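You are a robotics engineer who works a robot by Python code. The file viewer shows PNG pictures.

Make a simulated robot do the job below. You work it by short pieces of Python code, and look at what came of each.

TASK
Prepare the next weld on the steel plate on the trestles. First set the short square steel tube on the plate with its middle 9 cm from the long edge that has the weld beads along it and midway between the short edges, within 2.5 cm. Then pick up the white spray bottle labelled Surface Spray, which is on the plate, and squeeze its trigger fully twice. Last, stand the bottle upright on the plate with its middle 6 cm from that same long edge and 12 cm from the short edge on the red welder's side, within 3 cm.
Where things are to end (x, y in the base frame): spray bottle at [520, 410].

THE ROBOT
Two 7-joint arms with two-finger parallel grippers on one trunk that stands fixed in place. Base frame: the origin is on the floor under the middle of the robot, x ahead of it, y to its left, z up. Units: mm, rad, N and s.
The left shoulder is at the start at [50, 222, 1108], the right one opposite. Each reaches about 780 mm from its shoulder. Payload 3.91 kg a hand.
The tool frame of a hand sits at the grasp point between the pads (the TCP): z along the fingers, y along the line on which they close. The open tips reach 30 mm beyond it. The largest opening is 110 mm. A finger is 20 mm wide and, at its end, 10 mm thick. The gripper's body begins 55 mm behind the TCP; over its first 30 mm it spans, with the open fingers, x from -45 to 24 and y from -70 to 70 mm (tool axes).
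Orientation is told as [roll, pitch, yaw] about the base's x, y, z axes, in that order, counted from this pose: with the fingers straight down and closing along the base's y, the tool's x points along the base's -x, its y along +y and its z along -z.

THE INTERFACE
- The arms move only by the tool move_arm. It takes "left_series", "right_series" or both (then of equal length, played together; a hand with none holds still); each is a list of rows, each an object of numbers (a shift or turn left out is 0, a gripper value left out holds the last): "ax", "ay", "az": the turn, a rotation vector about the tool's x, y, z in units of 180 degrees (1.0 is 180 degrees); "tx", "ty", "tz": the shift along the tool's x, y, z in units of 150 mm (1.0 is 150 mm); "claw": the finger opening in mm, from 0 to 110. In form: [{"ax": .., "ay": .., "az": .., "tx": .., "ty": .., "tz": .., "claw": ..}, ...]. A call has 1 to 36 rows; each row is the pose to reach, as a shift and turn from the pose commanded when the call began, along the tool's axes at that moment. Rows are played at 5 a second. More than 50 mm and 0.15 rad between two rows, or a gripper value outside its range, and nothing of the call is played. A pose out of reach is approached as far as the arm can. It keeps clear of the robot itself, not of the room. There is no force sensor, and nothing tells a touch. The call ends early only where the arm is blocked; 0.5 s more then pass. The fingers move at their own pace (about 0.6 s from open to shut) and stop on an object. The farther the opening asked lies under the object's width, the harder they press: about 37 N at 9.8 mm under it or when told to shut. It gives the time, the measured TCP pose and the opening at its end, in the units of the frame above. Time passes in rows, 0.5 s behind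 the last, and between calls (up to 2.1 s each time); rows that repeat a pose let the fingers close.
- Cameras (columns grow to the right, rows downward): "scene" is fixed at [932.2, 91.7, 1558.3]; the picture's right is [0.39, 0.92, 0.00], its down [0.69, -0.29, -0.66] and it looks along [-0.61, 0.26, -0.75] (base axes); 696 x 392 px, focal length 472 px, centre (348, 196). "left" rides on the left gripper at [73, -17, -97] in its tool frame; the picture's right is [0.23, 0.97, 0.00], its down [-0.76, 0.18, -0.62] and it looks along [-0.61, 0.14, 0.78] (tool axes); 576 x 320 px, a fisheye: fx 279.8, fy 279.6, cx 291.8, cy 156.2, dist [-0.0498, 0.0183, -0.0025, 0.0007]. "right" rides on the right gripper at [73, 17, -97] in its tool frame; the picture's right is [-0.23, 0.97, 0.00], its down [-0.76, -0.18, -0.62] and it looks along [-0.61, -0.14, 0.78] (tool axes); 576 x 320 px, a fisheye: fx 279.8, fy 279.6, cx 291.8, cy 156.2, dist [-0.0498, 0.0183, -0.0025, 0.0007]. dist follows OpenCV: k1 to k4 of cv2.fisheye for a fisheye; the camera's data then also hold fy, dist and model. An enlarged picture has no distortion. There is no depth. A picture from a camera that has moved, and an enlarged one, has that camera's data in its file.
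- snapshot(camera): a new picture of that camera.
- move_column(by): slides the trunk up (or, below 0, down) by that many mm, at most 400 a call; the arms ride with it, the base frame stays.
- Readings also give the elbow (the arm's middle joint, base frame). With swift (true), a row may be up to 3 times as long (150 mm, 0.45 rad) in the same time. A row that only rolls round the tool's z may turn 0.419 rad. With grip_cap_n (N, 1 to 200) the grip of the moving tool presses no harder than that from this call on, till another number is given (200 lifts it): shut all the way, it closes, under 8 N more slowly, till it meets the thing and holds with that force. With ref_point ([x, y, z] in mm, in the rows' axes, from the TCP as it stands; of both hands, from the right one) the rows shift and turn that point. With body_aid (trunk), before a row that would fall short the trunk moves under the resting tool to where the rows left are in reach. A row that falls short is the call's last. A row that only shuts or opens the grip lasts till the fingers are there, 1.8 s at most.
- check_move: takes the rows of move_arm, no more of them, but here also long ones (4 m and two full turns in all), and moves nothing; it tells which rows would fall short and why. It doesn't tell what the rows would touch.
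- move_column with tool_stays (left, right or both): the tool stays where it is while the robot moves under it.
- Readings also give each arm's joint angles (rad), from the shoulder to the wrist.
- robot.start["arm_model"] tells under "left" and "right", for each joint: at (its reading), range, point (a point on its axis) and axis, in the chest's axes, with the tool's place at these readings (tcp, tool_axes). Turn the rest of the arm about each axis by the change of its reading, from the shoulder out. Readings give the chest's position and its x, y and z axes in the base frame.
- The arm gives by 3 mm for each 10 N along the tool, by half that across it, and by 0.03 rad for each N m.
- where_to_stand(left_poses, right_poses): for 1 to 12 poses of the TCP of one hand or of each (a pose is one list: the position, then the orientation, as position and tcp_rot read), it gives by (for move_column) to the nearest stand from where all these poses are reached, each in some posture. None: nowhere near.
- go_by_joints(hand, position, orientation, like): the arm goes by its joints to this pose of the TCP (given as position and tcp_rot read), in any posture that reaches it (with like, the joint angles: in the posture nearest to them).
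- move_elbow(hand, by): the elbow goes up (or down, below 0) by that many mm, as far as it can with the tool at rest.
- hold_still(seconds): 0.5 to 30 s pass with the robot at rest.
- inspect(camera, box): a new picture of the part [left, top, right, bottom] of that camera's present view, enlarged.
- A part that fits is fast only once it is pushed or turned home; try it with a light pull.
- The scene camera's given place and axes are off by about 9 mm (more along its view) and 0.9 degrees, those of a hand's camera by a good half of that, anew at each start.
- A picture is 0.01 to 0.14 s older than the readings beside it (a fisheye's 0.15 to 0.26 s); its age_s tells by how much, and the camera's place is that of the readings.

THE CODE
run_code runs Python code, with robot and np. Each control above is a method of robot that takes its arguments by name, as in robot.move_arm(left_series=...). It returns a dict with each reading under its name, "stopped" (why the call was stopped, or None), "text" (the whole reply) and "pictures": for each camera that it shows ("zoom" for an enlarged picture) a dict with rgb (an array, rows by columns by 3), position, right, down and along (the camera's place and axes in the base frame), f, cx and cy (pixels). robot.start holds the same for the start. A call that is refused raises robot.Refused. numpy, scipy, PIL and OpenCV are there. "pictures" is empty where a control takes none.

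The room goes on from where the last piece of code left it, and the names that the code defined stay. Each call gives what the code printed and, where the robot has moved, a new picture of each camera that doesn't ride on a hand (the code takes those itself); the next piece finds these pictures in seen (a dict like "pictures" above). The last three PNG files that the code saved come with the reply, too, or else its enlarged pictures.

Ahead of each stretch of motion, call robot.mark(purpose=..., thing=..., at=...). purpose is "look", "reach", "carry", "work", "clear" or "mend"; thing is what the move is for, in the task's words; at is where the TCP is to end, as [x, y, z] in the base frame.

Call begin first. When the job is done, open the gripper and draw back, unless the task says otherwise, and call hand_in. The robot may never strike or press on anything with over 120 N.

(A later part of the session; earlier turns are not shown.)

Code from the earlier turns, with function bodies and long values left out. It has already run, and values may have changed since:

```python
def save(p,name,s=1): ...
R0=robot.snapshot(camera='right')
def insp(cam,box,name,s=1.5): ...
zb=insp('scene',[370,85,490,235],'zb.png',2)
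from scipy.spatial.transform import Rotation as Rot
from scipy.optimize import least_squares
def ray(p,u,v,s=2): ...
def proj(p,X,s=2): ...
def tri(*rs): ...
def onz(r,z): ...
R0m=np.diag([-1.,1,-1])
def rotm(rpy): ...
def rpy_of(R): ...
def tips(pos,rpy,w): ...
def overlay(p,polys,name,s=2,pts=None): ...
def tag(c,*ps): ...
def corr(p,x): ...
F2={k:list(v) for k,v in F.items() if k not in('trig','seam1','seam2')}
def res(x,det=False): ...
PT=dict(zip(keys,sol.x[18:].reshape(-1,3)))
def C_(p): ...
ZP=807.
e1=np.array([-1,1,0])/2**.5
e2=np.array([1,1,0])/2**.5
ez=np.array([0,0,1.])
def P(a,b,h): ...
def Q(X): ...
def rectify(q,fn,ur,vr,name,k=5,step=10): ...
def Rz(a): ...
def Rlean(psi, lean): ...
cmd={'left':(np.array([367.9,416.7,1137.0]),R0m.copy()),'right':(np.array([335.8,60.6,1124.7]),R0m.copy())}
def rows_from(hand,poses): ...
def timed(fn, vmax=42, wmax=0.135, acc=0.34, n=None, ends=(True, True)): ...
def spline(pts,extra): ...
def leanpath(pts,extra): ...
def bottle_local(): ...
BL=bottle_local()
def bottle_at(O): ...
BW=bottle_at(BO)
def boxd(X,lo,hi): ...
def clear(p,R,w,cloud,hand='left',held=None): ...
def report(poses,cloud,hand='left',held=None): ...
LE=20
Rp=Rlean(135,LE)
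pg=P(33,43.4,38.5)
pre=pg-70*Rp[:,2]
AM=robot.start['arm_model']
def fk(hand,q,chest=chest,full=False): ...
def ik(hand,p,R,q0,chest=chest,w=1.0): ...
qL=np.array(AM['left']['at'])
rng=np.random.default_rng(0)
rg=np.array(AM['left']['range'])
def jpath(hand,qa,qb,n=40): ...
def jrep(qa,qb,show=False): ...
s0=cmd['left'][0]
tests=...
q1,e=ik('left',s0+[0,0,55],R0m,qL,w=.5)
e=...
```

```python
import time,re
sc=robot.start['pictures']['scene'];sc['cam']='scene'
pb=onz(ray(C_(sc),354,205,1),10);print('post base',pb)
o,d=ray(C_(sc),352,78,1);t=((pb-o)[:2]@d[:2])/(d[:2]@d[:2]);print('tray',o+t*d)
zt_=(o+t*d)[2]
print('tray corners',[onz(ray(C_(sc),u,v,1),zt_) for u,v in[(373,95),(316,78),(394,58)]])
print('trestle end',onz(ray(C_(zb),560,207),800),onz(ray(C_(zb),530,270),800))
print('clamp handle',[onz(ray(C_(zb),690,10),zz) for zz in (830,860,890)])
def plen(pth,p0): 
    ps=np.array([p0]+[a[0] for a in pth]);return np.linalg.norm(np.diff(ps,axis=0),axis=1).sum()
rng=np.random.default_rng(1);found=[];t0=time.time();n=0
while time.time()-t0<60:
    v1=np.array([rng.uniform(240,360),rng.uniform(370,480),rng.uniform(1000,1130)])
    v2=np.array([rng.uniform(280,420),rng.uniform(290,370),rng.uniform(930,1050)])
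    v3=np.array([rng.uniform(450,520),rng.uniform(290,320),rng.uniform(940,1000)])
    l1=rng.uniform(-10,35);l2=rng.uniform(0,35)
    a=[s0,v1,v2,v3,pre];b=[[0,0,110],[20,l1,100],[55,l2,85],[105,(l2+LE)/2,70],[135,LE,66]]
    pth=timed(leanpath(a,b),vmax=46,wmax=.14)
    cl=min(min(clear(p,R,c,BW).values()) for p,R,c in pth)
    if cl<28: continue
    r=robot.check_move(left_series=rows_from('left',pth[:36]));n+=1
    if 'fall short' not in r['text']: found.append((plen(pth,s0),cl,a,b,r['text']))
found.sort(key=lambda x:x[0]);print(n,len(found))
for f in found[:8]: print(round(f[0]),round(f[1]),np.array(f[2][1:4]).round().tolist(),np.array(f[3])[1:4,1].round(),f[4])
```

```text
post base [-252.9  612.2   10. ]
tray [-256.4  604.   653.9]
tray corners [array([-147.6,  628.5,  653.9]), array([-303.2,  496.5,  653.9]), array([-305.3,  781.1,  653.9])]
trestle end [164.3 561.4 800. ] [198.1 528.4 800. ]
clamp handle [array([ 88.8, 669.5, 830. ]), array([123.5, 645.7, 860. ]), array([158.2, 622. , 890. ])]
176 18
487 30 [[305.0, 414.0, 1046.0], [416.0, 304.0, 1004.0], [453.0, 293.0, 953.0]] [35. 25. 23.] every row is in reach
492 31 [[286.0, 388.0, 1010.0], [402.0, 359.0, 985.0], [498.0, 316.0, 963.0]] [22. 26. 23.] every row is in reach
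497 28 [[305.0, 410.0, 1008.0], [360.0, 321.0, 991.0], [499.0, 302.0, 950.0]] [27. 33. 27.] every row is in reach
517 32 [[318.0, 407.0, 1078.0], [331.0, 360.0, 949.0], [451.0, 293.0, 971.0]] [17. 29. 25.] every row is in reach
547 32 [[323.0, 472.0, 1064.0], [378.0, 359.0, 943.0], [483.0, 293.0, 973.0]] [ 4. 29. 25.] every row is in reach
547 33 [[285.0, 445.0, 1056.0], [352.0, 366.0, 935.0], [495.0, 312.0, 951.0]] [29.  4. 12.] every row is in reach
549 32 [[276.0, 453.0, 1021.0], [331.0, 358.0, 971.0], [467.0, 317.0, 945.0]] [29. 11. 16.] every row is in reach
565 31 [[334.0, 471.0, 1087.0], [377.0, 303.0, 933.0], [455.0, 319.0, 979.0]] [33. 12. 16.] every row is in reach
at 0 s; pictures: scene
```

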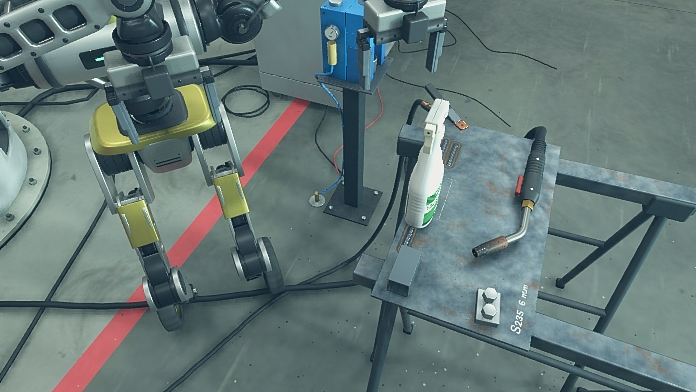

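```python
def mk(x):
    a=[s0,x[0:3],x[3:6],x[6:9],pre];b=[[0,0,110],[20,x[9],92],[55,x[10],76],[105,(x[10]+LE)/2,68],[135,LE,66]]
    return timed(leanpath(a,b),vmax=44,wmax=.135)
def ok(pth): return 'fall short' not in robot.check_move(left_series=rows_from('left',pth[:35]+[(pg,Rp,66)]))['text']
found=[];t0=time.time();n=0
while time.time()-t0<70:
    x=np.r_[rng.uniform(270,315),rng.uniform(375,420),rng.uniform(1000,1060),rng.uniform(335,400),rng.uniform(300,345),rng.uniform(945,1000),rng.uniform(450,490),rng.uniform(290,310),rng.uniform(940,965),rng.uniform(20,35),rng.uniform(20,32)]
    pth=mk(x);cl=min(min(clear(p,R,c,BW).values()) for p,R,c in pth[1:])
    if cl<36: continue
    n+=1
    if ok(pth): found.append((plen(pth,s0),cl,x))
found.sort(key=lambda x:x[0]);print(n,len(found))
for f in found[:8]:
    rob=sum(ok(mk(f[2]+rng.normal(0,1,11)*np.r_[[5]*9,2,2])) for _ in range(6))
    print(round(f[0]),round(f[1]),f[2].round(),rob)
```

```text
76 28
490 37 [ 287.  406. 1037.  381.  343.  967.  467.  309.  946.   21.   28.] 6
491 36 [ 291.  405. 1049.  360.  332.  985.  471.  302.  964.   24.   30.] 1
492 38 [ 289.  398. 1043.  398.  340.  967.  472.  302.  962.   22.   30.] 3
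493 37 [ 281.  389. 1054.  390.  325.  976.  468.  304.  960.   27.   29.] 3
496 38 [ 282.  381. 1054.  372.  341.  977.  476.  303.  964.   26.   26.] 2
500 39 [ 280.  407. 1043.  396.  344.  972.  486.  306.  960.   22.   26.] 5
501 39 [ 277.  399. 1054.  369.  343.  988.  475.  302.  961.   24.   23.] 3
503 37 [ 280.  408. 1057.  391.  312.  970.  468.  305.  950.   25.   27.] 3
at 0 s; pictures: scene
```

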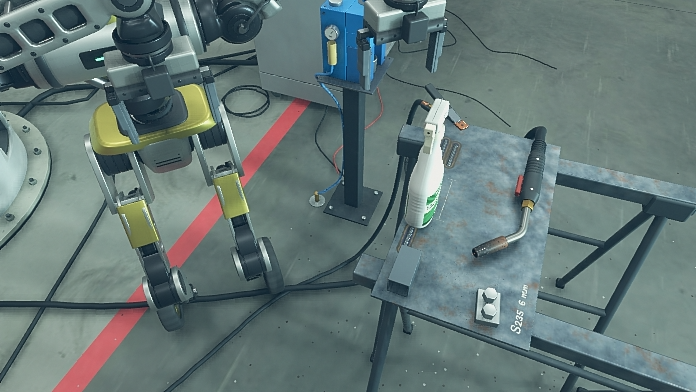

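```python
xb=found[0][2].copy()
pre=pg+62*ez+8*e1
path1=mk(xb);report(path1,BW)
Rq=Rlean(-45,LE)
tubeT=P(266,91,19)
pq=tubeT+25*e1+19.5*ez
report([(pq,Rq,38),(pq,Rq,52)],BW)
hg=P(225,28.4,266)
later=[(pg,Rp,66),(pg+100*ez+[-20,0,0],Rlean(120,LE),30),(np.array([500,390,1110.]),Rlean(75,LE),30),(np.array([450,480,1150.]),Rlean(20,LE),30),(P(330,95,250),Rlean(-35,LE),30),(pq+60*ez+20*e1,Rq,30),(pq,Rq,30),(P(330,90,200),Rq,30),(P(260,40,330),Rq,30),(hg,Rq,30),(P(123,25,306),Rq,30),(P(123,60,266),Rq,30)]
print(len(path1),robot.check_move(left_series=rows_from('left',path1+later))['text'])
print([ok(mk(xb+rng.normal(0,1,11)*np.r_[[5]*9,2,2])) for _ in range(8)])
for p,R,c in path1: print(p,round(c),end=' | ')
```

```text
22 rows; min clearances {'fing': (32, 0), 'body': (88, 11), 'wrist': (111, 13), 'cam': (170, 0)}
2 rows; min clearances {'fing': (3, 1), 'body': (10, 0), 'wrist': (46, 0), 'cam': (88, 0)}
22 every row is in reach
[True, True, True, False, True, True, True, True]
[ 361.8  416.7 1132.7] 109 | [ 344.   416.4 1119.1] 107 | [ 319.   415.  1096.4] 103 | [ 298.4  412.1 1070.8] 98 | [ 288.2  408.  1046.3] 94 | [ 291.6  400.6 1023.6] 89 | [ 311.   385.5 1003.9] 85 | [336.1 368.7 988. ] 81 | [360.4 353.9 976. ] 78 | [380.5 342.9 967.5] 76 | [395.4 335.1 962.6] 74 | [408.  328.5 959.4] 73 | [420.  322.5 956.8] 72 | [432.  317.3 954.4] 70 | [444.5 312.9 951.7] 69 | [458.5 309.7 948.4] 68 | [476.3 309.4 943.1] 68 | [496.1 312.3 936.2] 67 | [518.1 319.4 927.6] 67 | [540.5 331.3 917.9] 66 | [557.  343.1 910.1] 66 | [562.4 347.6 907.5] 66 |
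at 0 s; pictures: scene
```

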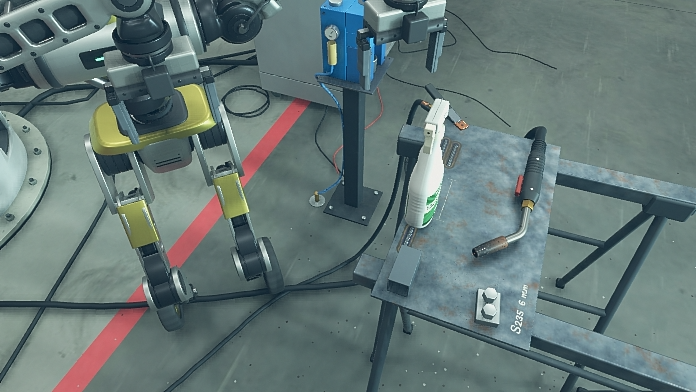

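```python
last={}
def go(left=None,right=None,**kw):
    a={}
    if left: a['left_series']=rows_from('left',left)
    if right: a['right_series']=rows_from('right',right)
    r=robot.move_arm(**a,**kw);last.update(r)
    for h,ps in(('left',left),('right',right)):
        if ps:
            if not r['stopped']: cmd[h]=(np.array(ps[-1][0],float),ps[-1][1])
            print(h,'aim',ps[-1][0],'err',np.array(r[h+'_position'])-ps[-1][0],'rot err deg',np.degrees(Rot.from_matrix(rotm(r[h+'_tcp_rot'])@ps[-1][1].T).as_rotvec()))
    print(r['text']);return r
path1=[(p,R,110 if i<2 else 66) for i,(p,R,c) in enumerate(path1)]
print(robot.check_move(left_series=rows_from('left',path1))['text'])
robot.mark(purpose='reach',thing='short square steel tube',at=pg.tolist())
r=go(left=path1)
zl4=insp('left',[170,20,430,260],'zl4.png',2);tag('left',zl4)
zs4=insp('scene',[320,130,500,320],'zs4.png',2);tag('scene',zs4)
```

```text
every row is in reach
left aim [562.4 347.6 907.5] err [-0.3  0.8 -0.6] rot err deg [-0.1  0.3  0. ]
time_s: 5.2
left_position: [562.1, 348.4, 906.9]
left_tcp_rot: [0.006, -0.352, 2.355]
left_gripper_width: 66.1
left_joint angles: [1.566, 0.478, -1.649, 0.682, 1.44, -1.812, 2.541]
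left_elbow: [322.7, 341.3, 1103.2]
right_position: [335.6, 61.1, 1124.8]
right_tcp_rot: [0.002, 0.001, 0.0]
right_gripper_width: 110.0
right_joint angles: [2.035, 0.052, -1.37, 1.51, -1.11, 1.801, -1.583]
right_elbow: [317.5, -219.0, 1238.2]
left joints allow a turn about the tool's z of: [5.411, -0.349]
trunk travel left (down, up): [-350.0, 132.0]
chest position: [1.4, 0.5, 1102.5]
chest axes: [[1.0, 0.0, 0.0001], [0.0, 1.0, -0.0001], [-0.0001, 0.0001, 1.0]]
zl4.png {'position': [646.5, 289.8, 973.3], 'right': [-0.539, -0.8392, -0.0723], 'down': [-0.475, 0.232, 0.8488], 'along': [-0.6956, 0.4918, -0.5237], 'f': 508.3, 'cx': 265.7, 'cy': 329.7, 'age_s': 0.201} (576, 576, 3)
zs4.png {'position': [932.2, 91.7, 1558.3], 'right': [0.3879, 0.9217, 0.0], 'down': [0.6946, -0.2923, -0.6574], 'along': [-0.6059, 0.255, -0.7536], 'f': 974.4, 'cx': 220.1, 'cy': 136.2, 'age_s': 0.016} (392, 696, 3)
at 5 s; pictures: scene, zl4.png, zs4.png
```

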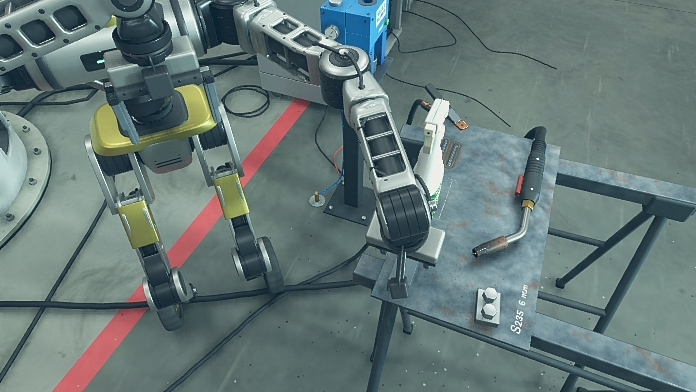

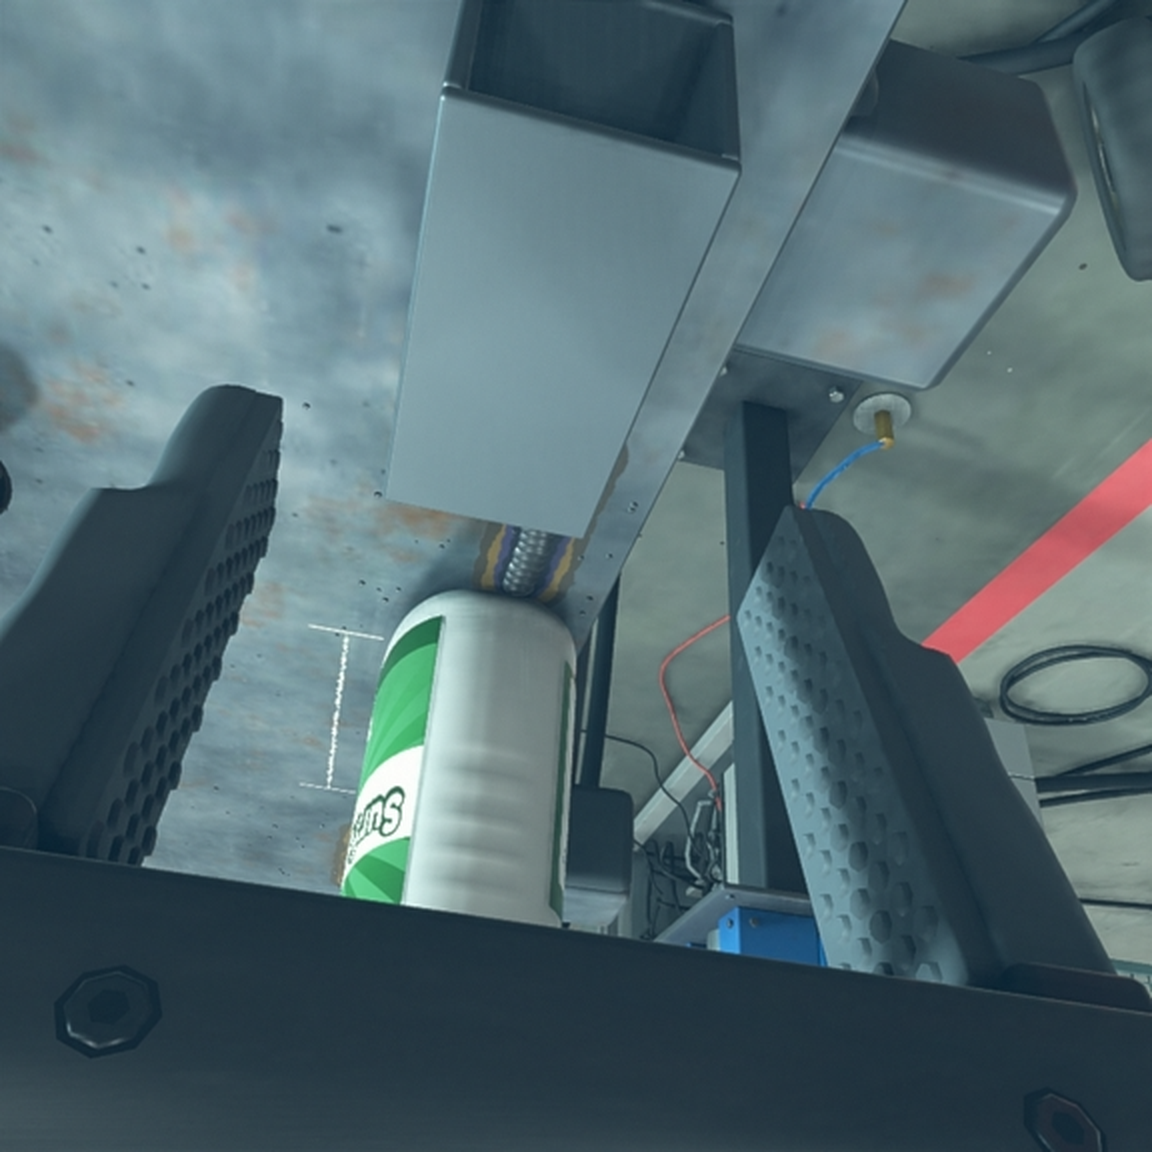

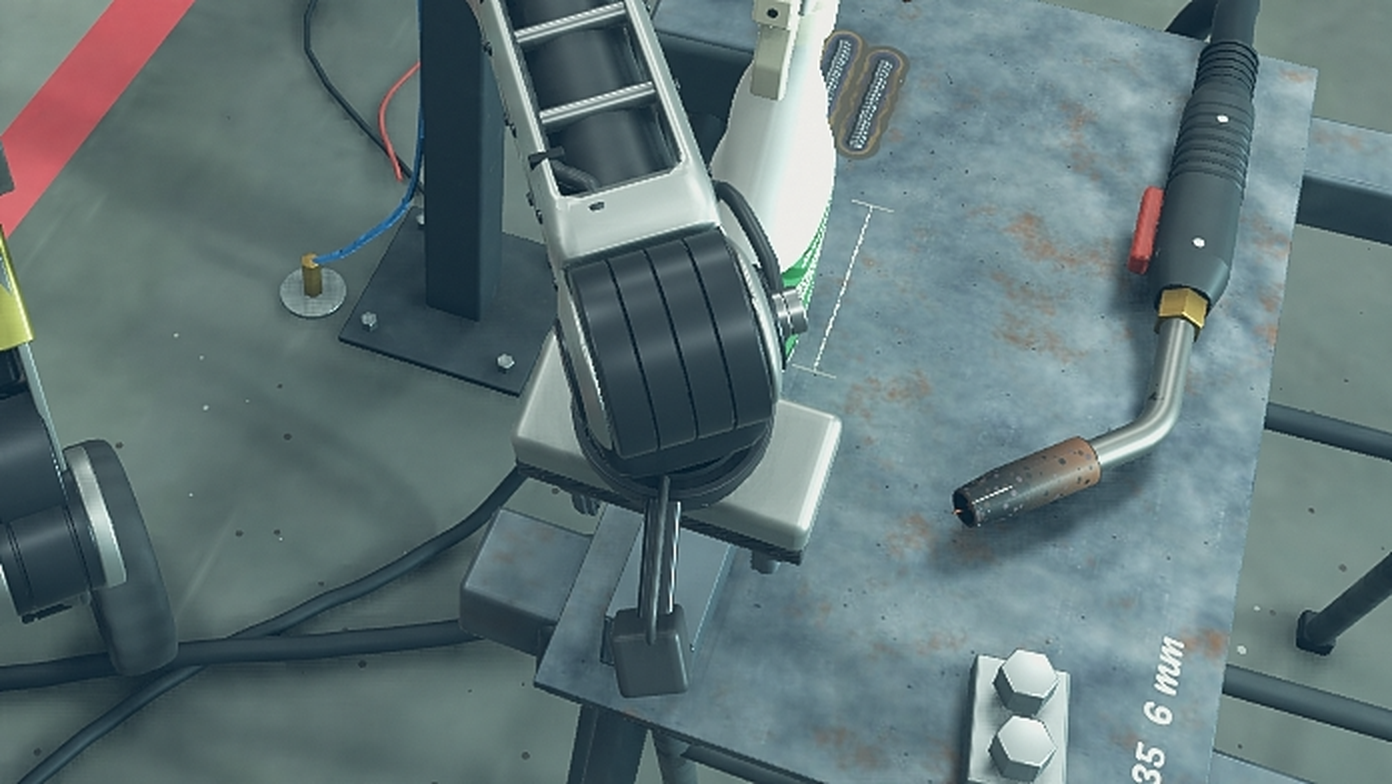

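```python
q=C_(zl4)
for k,uv in dict(T1=(586,538),T2=(384,499),T3=(444,95),T4=(740,170)).items():
    print(k,Q(onz(ray(q,*uv),ZP+38)),Q(PT[k]),Q(tri(ray(q,*uv),*[ray(C_(p),u,v) for p,u,v in F2[k]])[0]))
print(Q(onz(ray(q,346,631),ZP)),Q(onz(ray(C_(zb),745,703),ZP)))
print(proj(q,tips(last['left_position'],last['left_tcp_rot'],66.1)))
```

```text
T1 [97.5 26.9 38. ] [97.9 24.  37.9] [98.  25.  37.3]
T2 [97.7 66.1 38. ] [97.4 62.6 38.3] [97.4 63.7 37.9]
T3 [19.1 65.8 38. ] [18.5 62.9 37.9] [18.6 63.9 37.9]
T4 [19.  27.2 38. ] [18.2 24.2 38.1] [18.5 25.1 37.7]
[207.7  73.3   0. ] [211.4  70.4   0. ]
[[290.4 522.7]
 [303.4 388.2]
 [744.7 611.5]
 [797.1 493.8]]
at 5 s; pictures: none, as the robot has not moved
```

```python
def line(hand,p1,R1=None,claw=None,vmax=30,**kw):
    p0,R0=cmd[hand];R1=R0 if R1 is None else R1;rv=Rot.from_matrix(R0.T@R1).as_rotvec()
    return timed(lambda s:(p0+(p1-p0)*s,R0@Rot.from_rotvec(rv*s).as_matrix(),claw),vmax=vmax,**kw)
pg=P(33.3,45.5,38.5)
robot.mark(purpose='reach',thing='short square steel tube',at=pg.tolist())
pth=line('left',pg,Rp,66,vmax=26)+[(pg,Rp,0)]
print(len(pth),robot.check_move(left_series=rows_from('left',pth))['text'])
r=go(left=pth)
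zl5=insp('left',[170,20,430,260],'zl5.png',1.5);tag('left',zl5)
```

```text
7 every row is in reach
left aim [569.3 343.6 845.5] err [ 0.5 -0.2 -0.3] rot err deg [-0.2 -0.  -0.2]
time_s: 7.4
left_position: [569.8, 343.4, 845.2]
left_tcp_rot: [0.002, -0.346, 2.352]
left_gripper_width: 39.7
left_joint angles: [1.449, 0.396, -1.635, 0.536, 1.401, -1.693, 2.498]
left_elbow: [331.9, 320.8, 1066.1]
right_position: [335.7, 61.1, 1124.7]
right_tcp_rot: [0.002, 0.001, 0.0]
right_gripper_width: 110.0
right_joint angles: [2.035, 0.052, -1.37, 1.51, -1.108, 1.801, -1.583]
right_elbow: [317.5, -219.0, 1238.2]
left joints allow a turn about the tool's z of: [5.411, -0.524]
trunk travel left (down, up): [-346.0, 137.0]
chest position: [1.5, 0.5, 1102.5]
chest axes: [[1.0, 0.0, -0.0001], [0.0, 1.0, 0.0], [0.0001, 0.0, 1.0]]
zl5.png {'position': [651.9, 284.8, 912.7], 'right': [-0.5398, -0.8384, -0.0755], 'down': [-0.481, 0.2337, 0.8451], 'along': [-0.6909, 0.4925, -0.5293], 'f': 508.3, 'cx': 265.7, 'cy': 329.7, 'age_s': 0.218} (576, 576, 3)
at 7 s; pictures: scene, zl5.png
```

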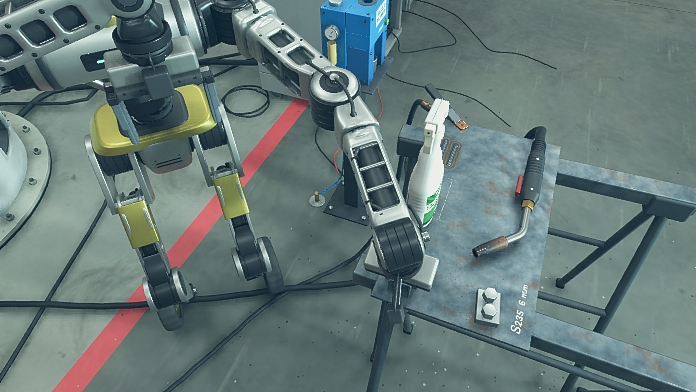

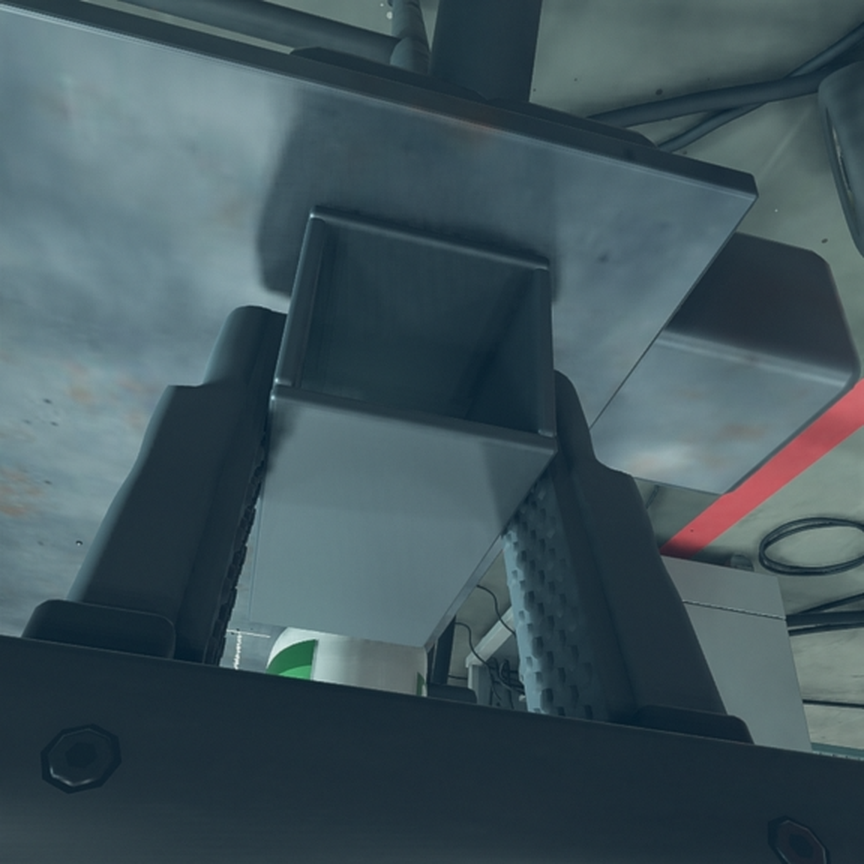

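```python
tube_off=Rp.T@(P(58.3,45.5,20)-pg);tube_R=Rp.T@np.c_[e2,e1,ez]
held=(tube_R,tube_off,np.array([20,40,20.]))
tubeT=P(266,91,20)
pq=tubeT-Rq@tube_off;print(pq,Q(pq))
preq=pq+22*ez+8*e1
a=[pg,pg+[-6,2,75],[530,368,1050],[478,440,1138],[420,535,1140],P(330,98,235),P(318,93,125),preq]
b=[[135,LE,0],[131,LE,0],[105,LE,0],[58,LE,0],[8,LE,0],[-30,LE,0],[-44,LE,0],[-45,LE,0]]
path2=timed(leanpath(a,b),vmax=42,wmax=.135)
report([(p,R,40) for p,R,c in path2],BW,held=held)
def seg(X,a,b):
    u=b-a;t=np.clip((X-a)@u/(u@u),0,1);return np.linalg.norm(X-a-np.outer(t,u),axis=1).min()
def armrep(hand,pth,cloud):
    q=np.array(last[hand+'_joint angles']);ch=np.array(last['chest position']);out=[]
    for p,R,c in pth:
        q,e=ik(hand,p,R,q,ch,w=.5);pts=fk(hand,q,ch,True)[2];out.append(round(seg(cloud,pts[3],pts[5])))
    print('forearm axis to bottle',out,'q end',q.round(2).tolist(),'elbow',pts[3])
armrep('left',path2+[(pq,Rq,0)],BW)
print([round(min(clear(p,R,40,BW,held=held).values())) for p,R,c in path2])
print(robot.check_move(left_series=rows_from('left',path2+[(pq,Rq,0)]))['text'])
```

```text
[419.2 558.  845.5] [291.   91.   38.5]
31 rows; min clearances {'fing': (11, 9), 'body': (25, 30), 'wrist': (58, 30), 'cam': (100, 30), 'held': (12, 10)}
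forearm axis to bottle [103, 99, 94, 98, 110, 125, 140, 156, 168, 175, 182, 187, 191, 193, 196, 199, 203, 208, 213, 218, 221, 220, 217, 210, 199, 177, 155, 136, 125, 118, 116, 109] q end [1.6, 1.44, -1.88, 1.21, 2.01, -1.14, -1.15] elbow [ 108.5  515.4 1097.7]
[70, 68, 65, 58, 59, 43, 24, 21, 21, 11, 12, 17, 23, 24, 24, 25, 25, 26, 27, 29, 33, 29, 35, 44, 53, 47, 27, 17, 14, 13, 13]
every row is in reach
at 7 s; pictures: scene
```

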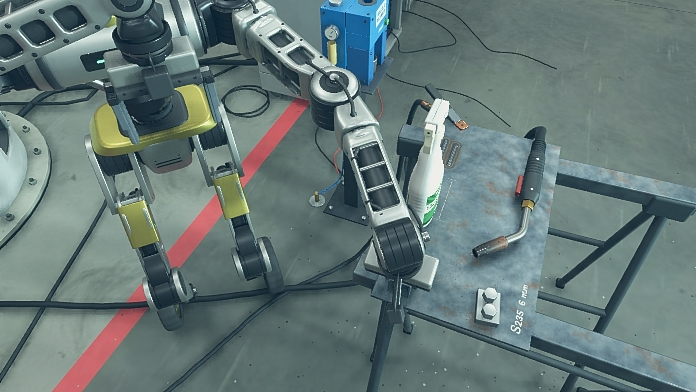

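```python
preq=pq+20*ez+6*e1+3*e2
a=[pg,pg+[-4,-4,80],[546,350,1060],[500,425,1150],[430,540,1145],P(335,108,235),P(318,102,125),preq]
b=[[135,LE,0],[131,LE,0],[102,LE,0],[60,LE,0],[10,LE,0],[-30,LE,0],[-44,LE,0],[-45,LE,0]]
path2=timed(leanpath(a,b),vmax=42,wmax=.135)
cl=[round(min(clear(p,R,40,BW,held=held).values())) for p,R,c in path2];print(len(cl),cl)
t=robot.check_move(left_series=rows_from('left',path2+[(pq,Rq,0)]))['text'];print(t)
if 'fall short' not in t and min(cl[:-4])>=22:
    robot.mark(purpose='carry',thing='short square steel tube',at=pq.tolist())
    r=go(left=path2)
    zl6=insp('left',[170,20,430,260],'zl6.png',1.5);tag('left',zl6)
    zs6=insp('scene',[380,80,560,260],'zs6.png',2);tag('scene',zs6)
```

```text
31 [70, 71, 70, 66, 72, 62, 48, 45, 42, 41, 38, 38, 37, 35, 36, 36, 36, 37, 37, 39, 40, 39, 47, 55, 59, 55, 35, 26, 20, 16, 14]
every row is in reach
left aim [417.1 564.4 865.5] err [ 0.8  0.7 -2.3] rot err deg [ 0.  0. -0.]
time_s: 14.1
left_position: [417.9, 565.1, 863.2]
left_tcp_rot: [0.0, -0.348, -0.786]
left_gripper_width: 39.7
left_joint angles: [1.696, 1.445, -1.944, 1.185, 2.007, -1.192, -1.159]
left_elbow: [105.8, 512.6, 1105.6]
right_position: [335.9, 61.2, 1124.6]
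right_tcp_rot: [0.002, 0.001, 0.0]
right_gripper_width: 110.0
right_joint angles: [2.032, 0.054, -1.37, 1.513, -1.112, 1.798, -1.581]
right_elbow: [316.0, -220.3, 1240.4]
left joints allow a turn about the tool's z of: [1.745, -4.189]
trunk travel left (down, up): [-346.0, 137.0]
chest position: [0.1, -0.1, 1104.7]
chest axes: [[1.0, 0.0, -0.0003], [0.0, 1.0, -0.0003], [0.0003, 0.0003, 1.0]]
zl6.png {'position': [333.8, 625.3, 930.1], 'right': [0.5377, 0.8394, -0.0798], 'down': [0.4839, -0.2297, 0.8444], 'along': [0.6905, -0.4926, -0.5297], 'f': 508.3, 'cx': 265.7, 'cy': 329.7, 'age_s': 0.205} (576, 576, 3)
zs6.png {'position': [932.2, 91.7, 1558.3], 'right': [0.3879, 0.9217, 0.0], 'down': [0.6946, -0.2923, -0.6574], 'along': [-0.6059, 0.255, -0.7536], 'f': 1028.6, 'cx': 82.3, 'cy': 252.6, 'age_s': 0.019} (392, 696, 3)
at 14 s; pictures: scene, zl6.png, zs6.png
```

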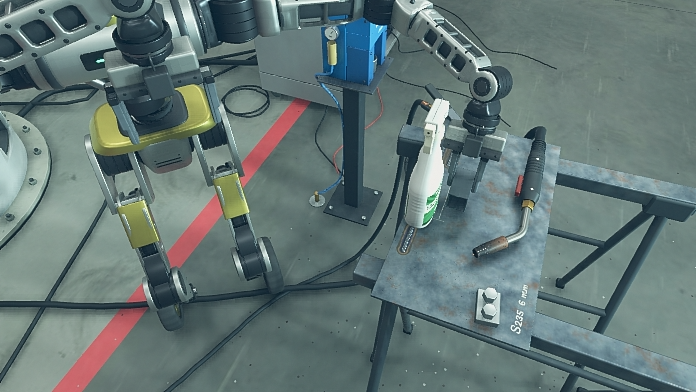

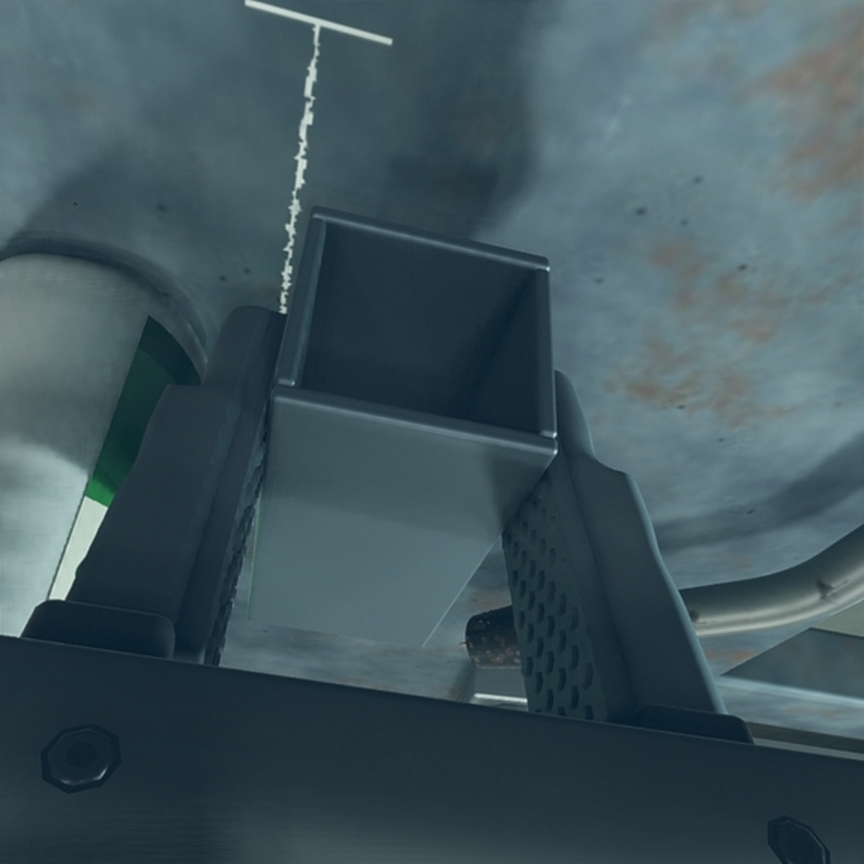

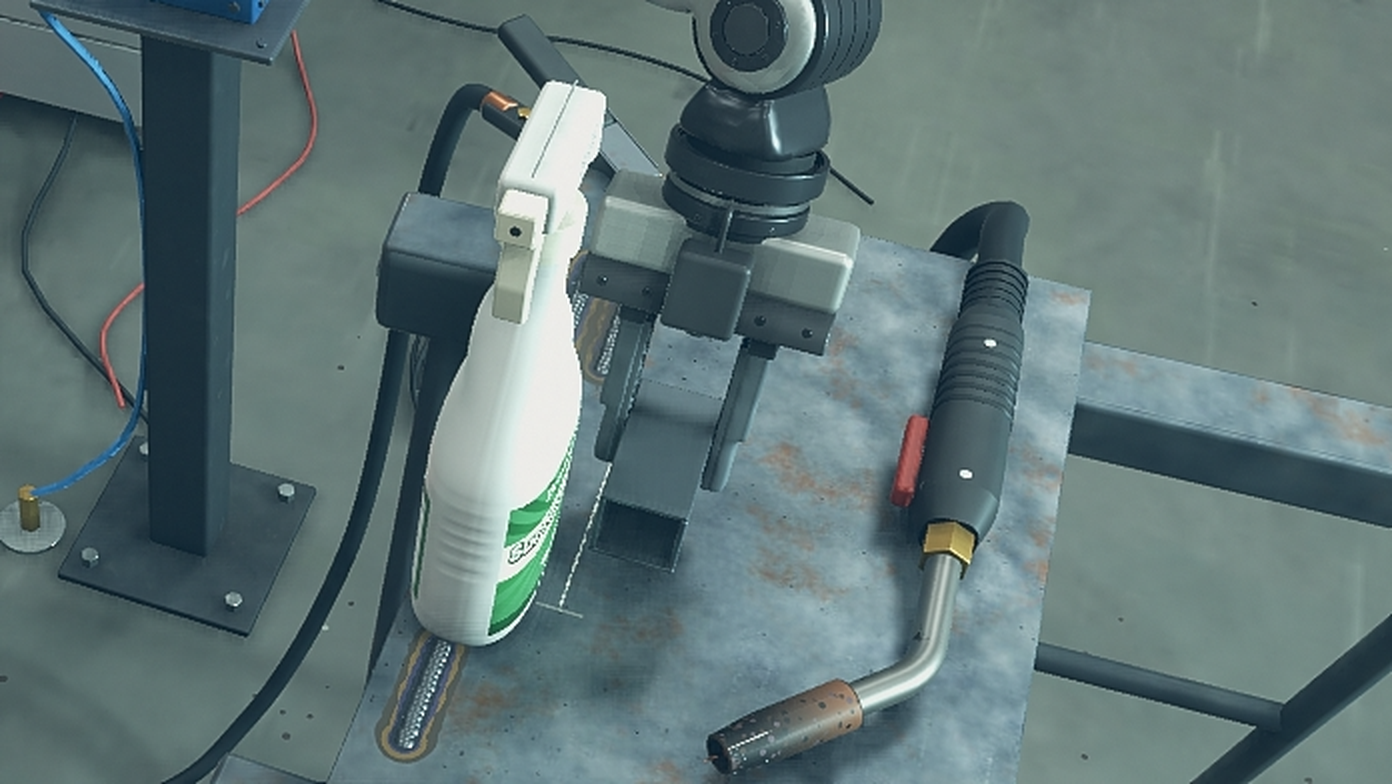

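```python
s6=robot.snapshot(camera='left')['pictures']['left'];tag('left',s6)
overlay(C_(s6),[],'o1.png',2,BW[(BL[:,2]<130)&(np.isin(BL[:,2],[5,50,100]))])
print(Q(onz(ray(C_(zl6),318,23,1.5),ZP)))
```

```text
[331.   70.4   0. ]
at 14 s; pictures: o1.png
```

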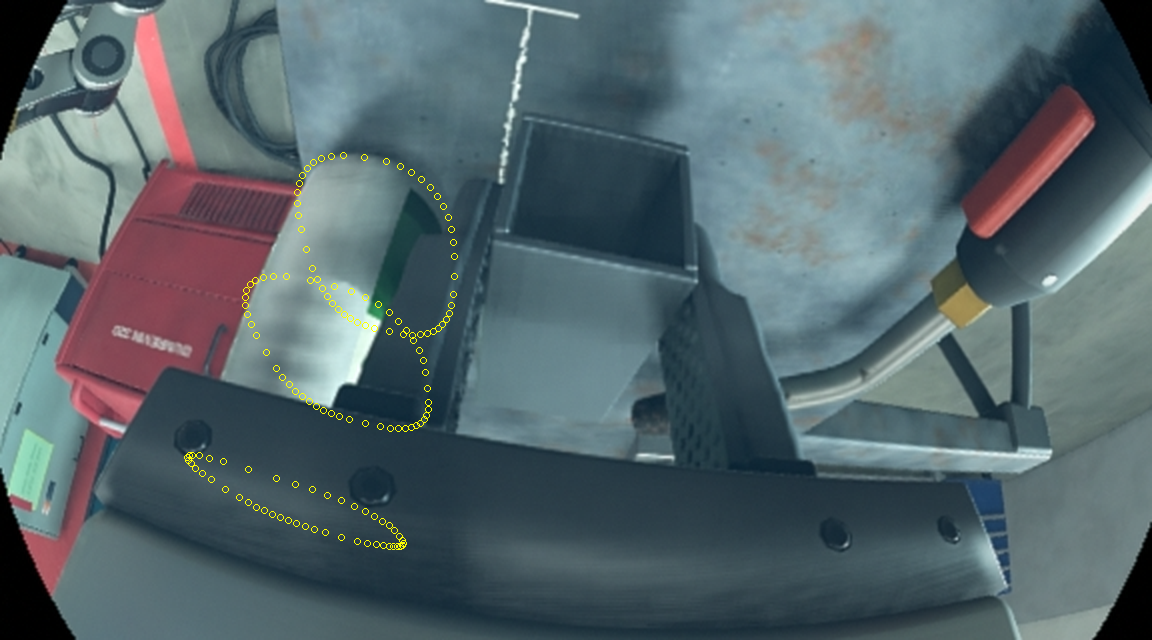

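```python
pq=P(291,91,39.3)
robot.mark(purpose='carry',thing='short square steel tube',at=pq.tolist())
pth=line('left',pq,Rq,0,vmax=12)+[(pq,Rq,0),(pq,Rq,50)]
print(len(pth));r=go(left=pth)
zl7=insp('left',[170,20,430,260],'zl7.png',1.5);tag('left',zl7)
zs7=insp('scene',[400,130,520,240],'zs7.png',2);tag('scene',zs7)
```

```text
7
left aim [419.2 558.  846.3] err [-0.3  1.2  1.1] rot err deg [ 0.  0. -0.]
time_s: 15.7
left_position: [418.9, 559.2, 847.4]
left_tcp_rot: [0.0, -0.348, -0.786]
left_gripper_width: 50.0
left_joint angles: [1.651, 1.429, -1.955, 1.19, 2.03, -1.136, -1.162]
left_elbow: [111.3, 516.4, 1101.1]
right_position: [335.6, 61.2, 1124.7]
right_tcp_rot: [0.002, 0.001, 0.0]
right_gripper_width: 110.0
right_joint angles: [2.032, 0.052, -1.372, 1.513, -1.112, 1.798, -1.581]
right_elbow: [316.6, -218.5, 1242.4]
left joints allow a turn about the tool's z of: [1.745, -4.189]
trunk travel left (down, up): [-346.0, 137.0]
chest position: [-0.1, -0.2, 1104.8]
chest axes: [[1.0, 0.0, 0.0], [0.0, 1.0, -0.0001], [0.0, 0.0001, 1.0]]
zl7.png {'position': [336.3, 621.0, 914.0], 'right': [0.5372, 0.8399, -0.0779], 'down': [0.4837, -0.231, 0.8442], 'along': [0.691, -0.4911, -0.5303], 'f': 508.3, 'cx': 265.7, 'cy': 329.7, 'age_s': 0.214} (576, 576, 3)
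zs7.png {'position': [932.2, 91.7, 1558.3], 'right': [0.3879, 0.9217, 0.0], 'down': [0.6946, -0.2923, -0.6574], 'along': [-0.6059, 0.255, -0.7536], 'f': 1683.1, 'cx': -51.1, 'cy': 235.2, 'age_s': 0.028} (392, 696, 3)
at 16 s; pictures: scene, zl7.png, zs7.png
```

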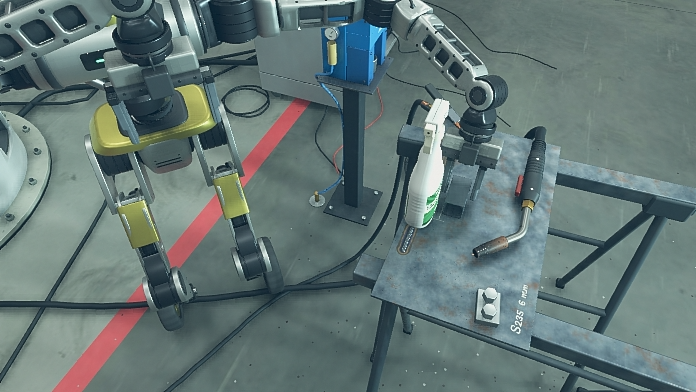

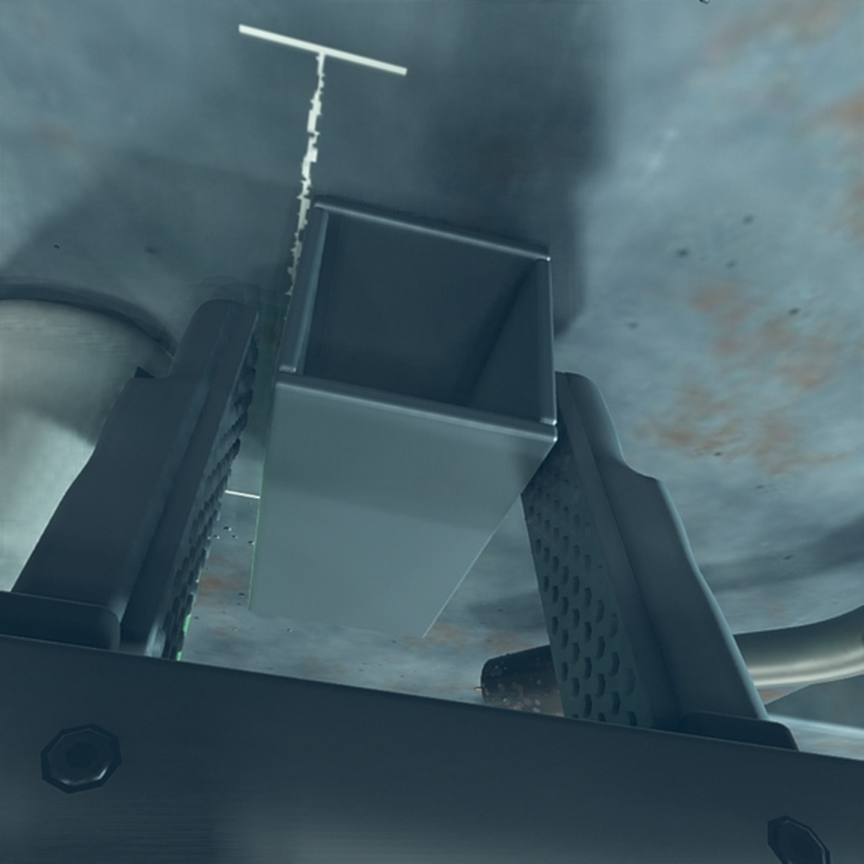

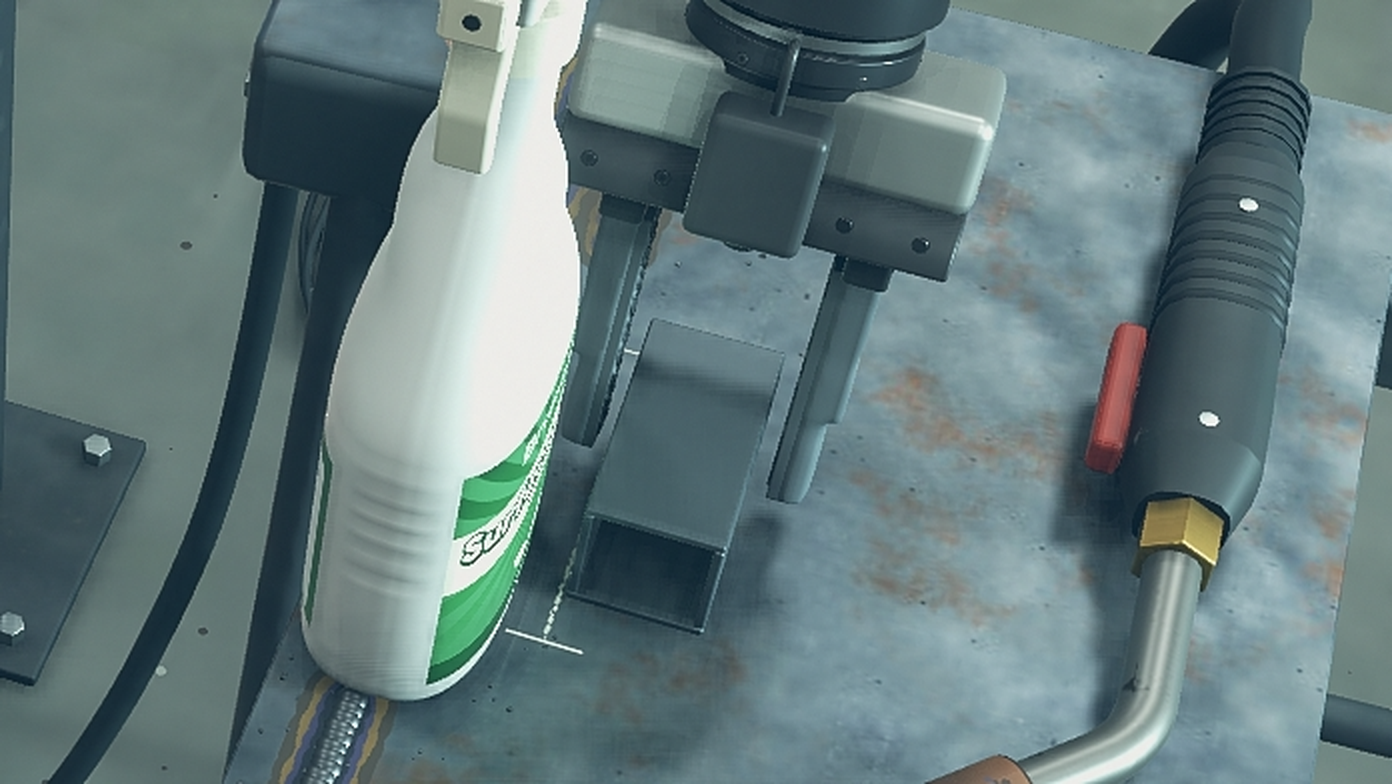

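```python
cs=[Q(onz(ray(C_(zs7),u,v),ZP+39)) for u,v in[(653,319),(785,355),(727,550),(587,513)]];print(np.array(cs),np.mean(cs,0))
hg=P(227.5,29.3,267)
a=[pq,P(312,92,95),P(335,75,185),P(315,40,270),P(270,29.3,292),hg]
path3=timed(leanpath(a,[[-45,LE,50]]*len(a)),vmax=42)
cl=[round(min(clear(p,R,50,BW).values())) for p,R,c in path3];print(len(cl),cl)
armrep('left',path3,BW)
t=robot.check_move(left_series=rows_from('left',path3))['text'];print(t)
print('welder',onz(ray(C_(R0['pictures']['right']|{'cam':'right'}),230,230),600))
```

```text
[[306.3  71.   39. ]
 [306.2 109.9  39. ]
 [227.6 110.8  39. ]
 [226.4  71.6  39. ]] [266.6  90.8  39. ]
12 [6, 13, 21, 30, 51, 52, 49, 33, 12, 14, 14, 13]
forearm axis to bottle [111, 119, 128, 142, 163, 185, 202, 212, 207, 190, 175, 170] q end [2.03, 1.41, -1.61, 1.47, 1.83, -1.72, -0.65] elbow [ 111.3  512.4 1134.1]
every row is in reach
welder [ 477.7 -515.2  600. ]
at 16 s; pictures: scene
```

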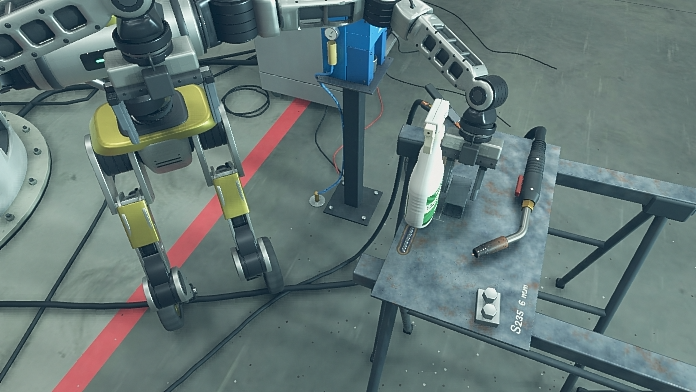

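```python
path3=timed(leanpath(a,[[-45,LE,50]]*len(a)),vmax=40,acc=.25)
path3=[(p,R,50 if i<5 else 60) for i,(p,R,c) in enumerate(path3)]
cl=[round(min(clear(p,R,c,BW).values())) for p,R,c in path3];print(len(cl),cl)
robot.mark(purpose='reach',thing='white spray bottle',at=hg.tolist())
r=go(left=path3)
zl8=insp('left',[170,20,430,260],'zl8.png',2);tag('left',zl8)
zs8=insp('scene',[400,70,480,160],'zs8.png',2);tag('scene',zs8)
zr8=insp('right',[420,10,576,180],'zr8.png',2);tag('right',zr8)
```

```text
13 [5, 10, 18, 25, 40, 53, 54, 42, 22, 19, 19, 18, 16]
left aim [ 420.5  469.5 1074. ] err [ 1.  -0.6  0.2] rot err deg [ 0.1 -0.   0. ]
time_s: 18.7
left_position: [421.5, 468.9, 1074.2]
left_tcp_rot: [0.002, -0.348, -0.786]
left_gripper_width: 59.8
left_joint angles: [1.979, 1.412, -1.555, 1.477, 1.824, -1.723, -0.649]
left_elbow: [110.5, 511.3, 1135.6]
right_position: [335.7, 61.0, 1124.8]
right_tcp_rot: [0.002, 0.001, 0.0]
right_gripper_width: 110.0
right_joint angles: [2.028, 0.054, -1.374, 1.52, -1.114, 1.794, -1.58]
right_elbow: [317.6, -220.8, 1241.4]
left joints allow a turn about the tool's z of: [2.269, -3.665]
trunk travel left (down, up): [-346.0, 137.0]
chest position: [-1.0, 0.2, 1107.7]
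chest axes: [[1.0, 0.0, 0.0], [0.0, 1.0, 0.0], [0.0, 0.0, 1.0]]
zl8.png {'position': [335.5, 528.7, 1140.6], 'right': [0.5373, 0.8398, -0.0775], 'down': [0.4823, -0.2306, 0.8452], 'along': [0.6919, -0.4915, -0.5289], 'f': 508.3, 'cx': 265.7, 'cy': 329.7, 'age_s': 0.2} (576, 576, 3)
zs8.png {'position': [932.2, 91.7, 1558.3], 'right': [0.3879, 0.9217, 0.0], 'down': [0.6946, -0.2923, -0.6574], 'along': [-0.6059, 0.255, -0.7536], 'f': 2057.2, 'cx': -52.7, 'cy': 548.8, 'age_s': 0.015} (392, 696, 3)
zr8.png {'position': [261.5, 76.0, 1222.2], 'right': [0.2281, 0.9736, -0.0001], 'down': [0.7612, -0.1783, 0.6236], 'along': [0.6071, -0.1424, -0.7817], 'f': 251.3, 'cx': 37.0, 'cy': 538.7, 'age_s': 0.192} (576, 576, 3)
at 19 s; pictures: scene, zl8.png, zs8.png, zr8.png
```

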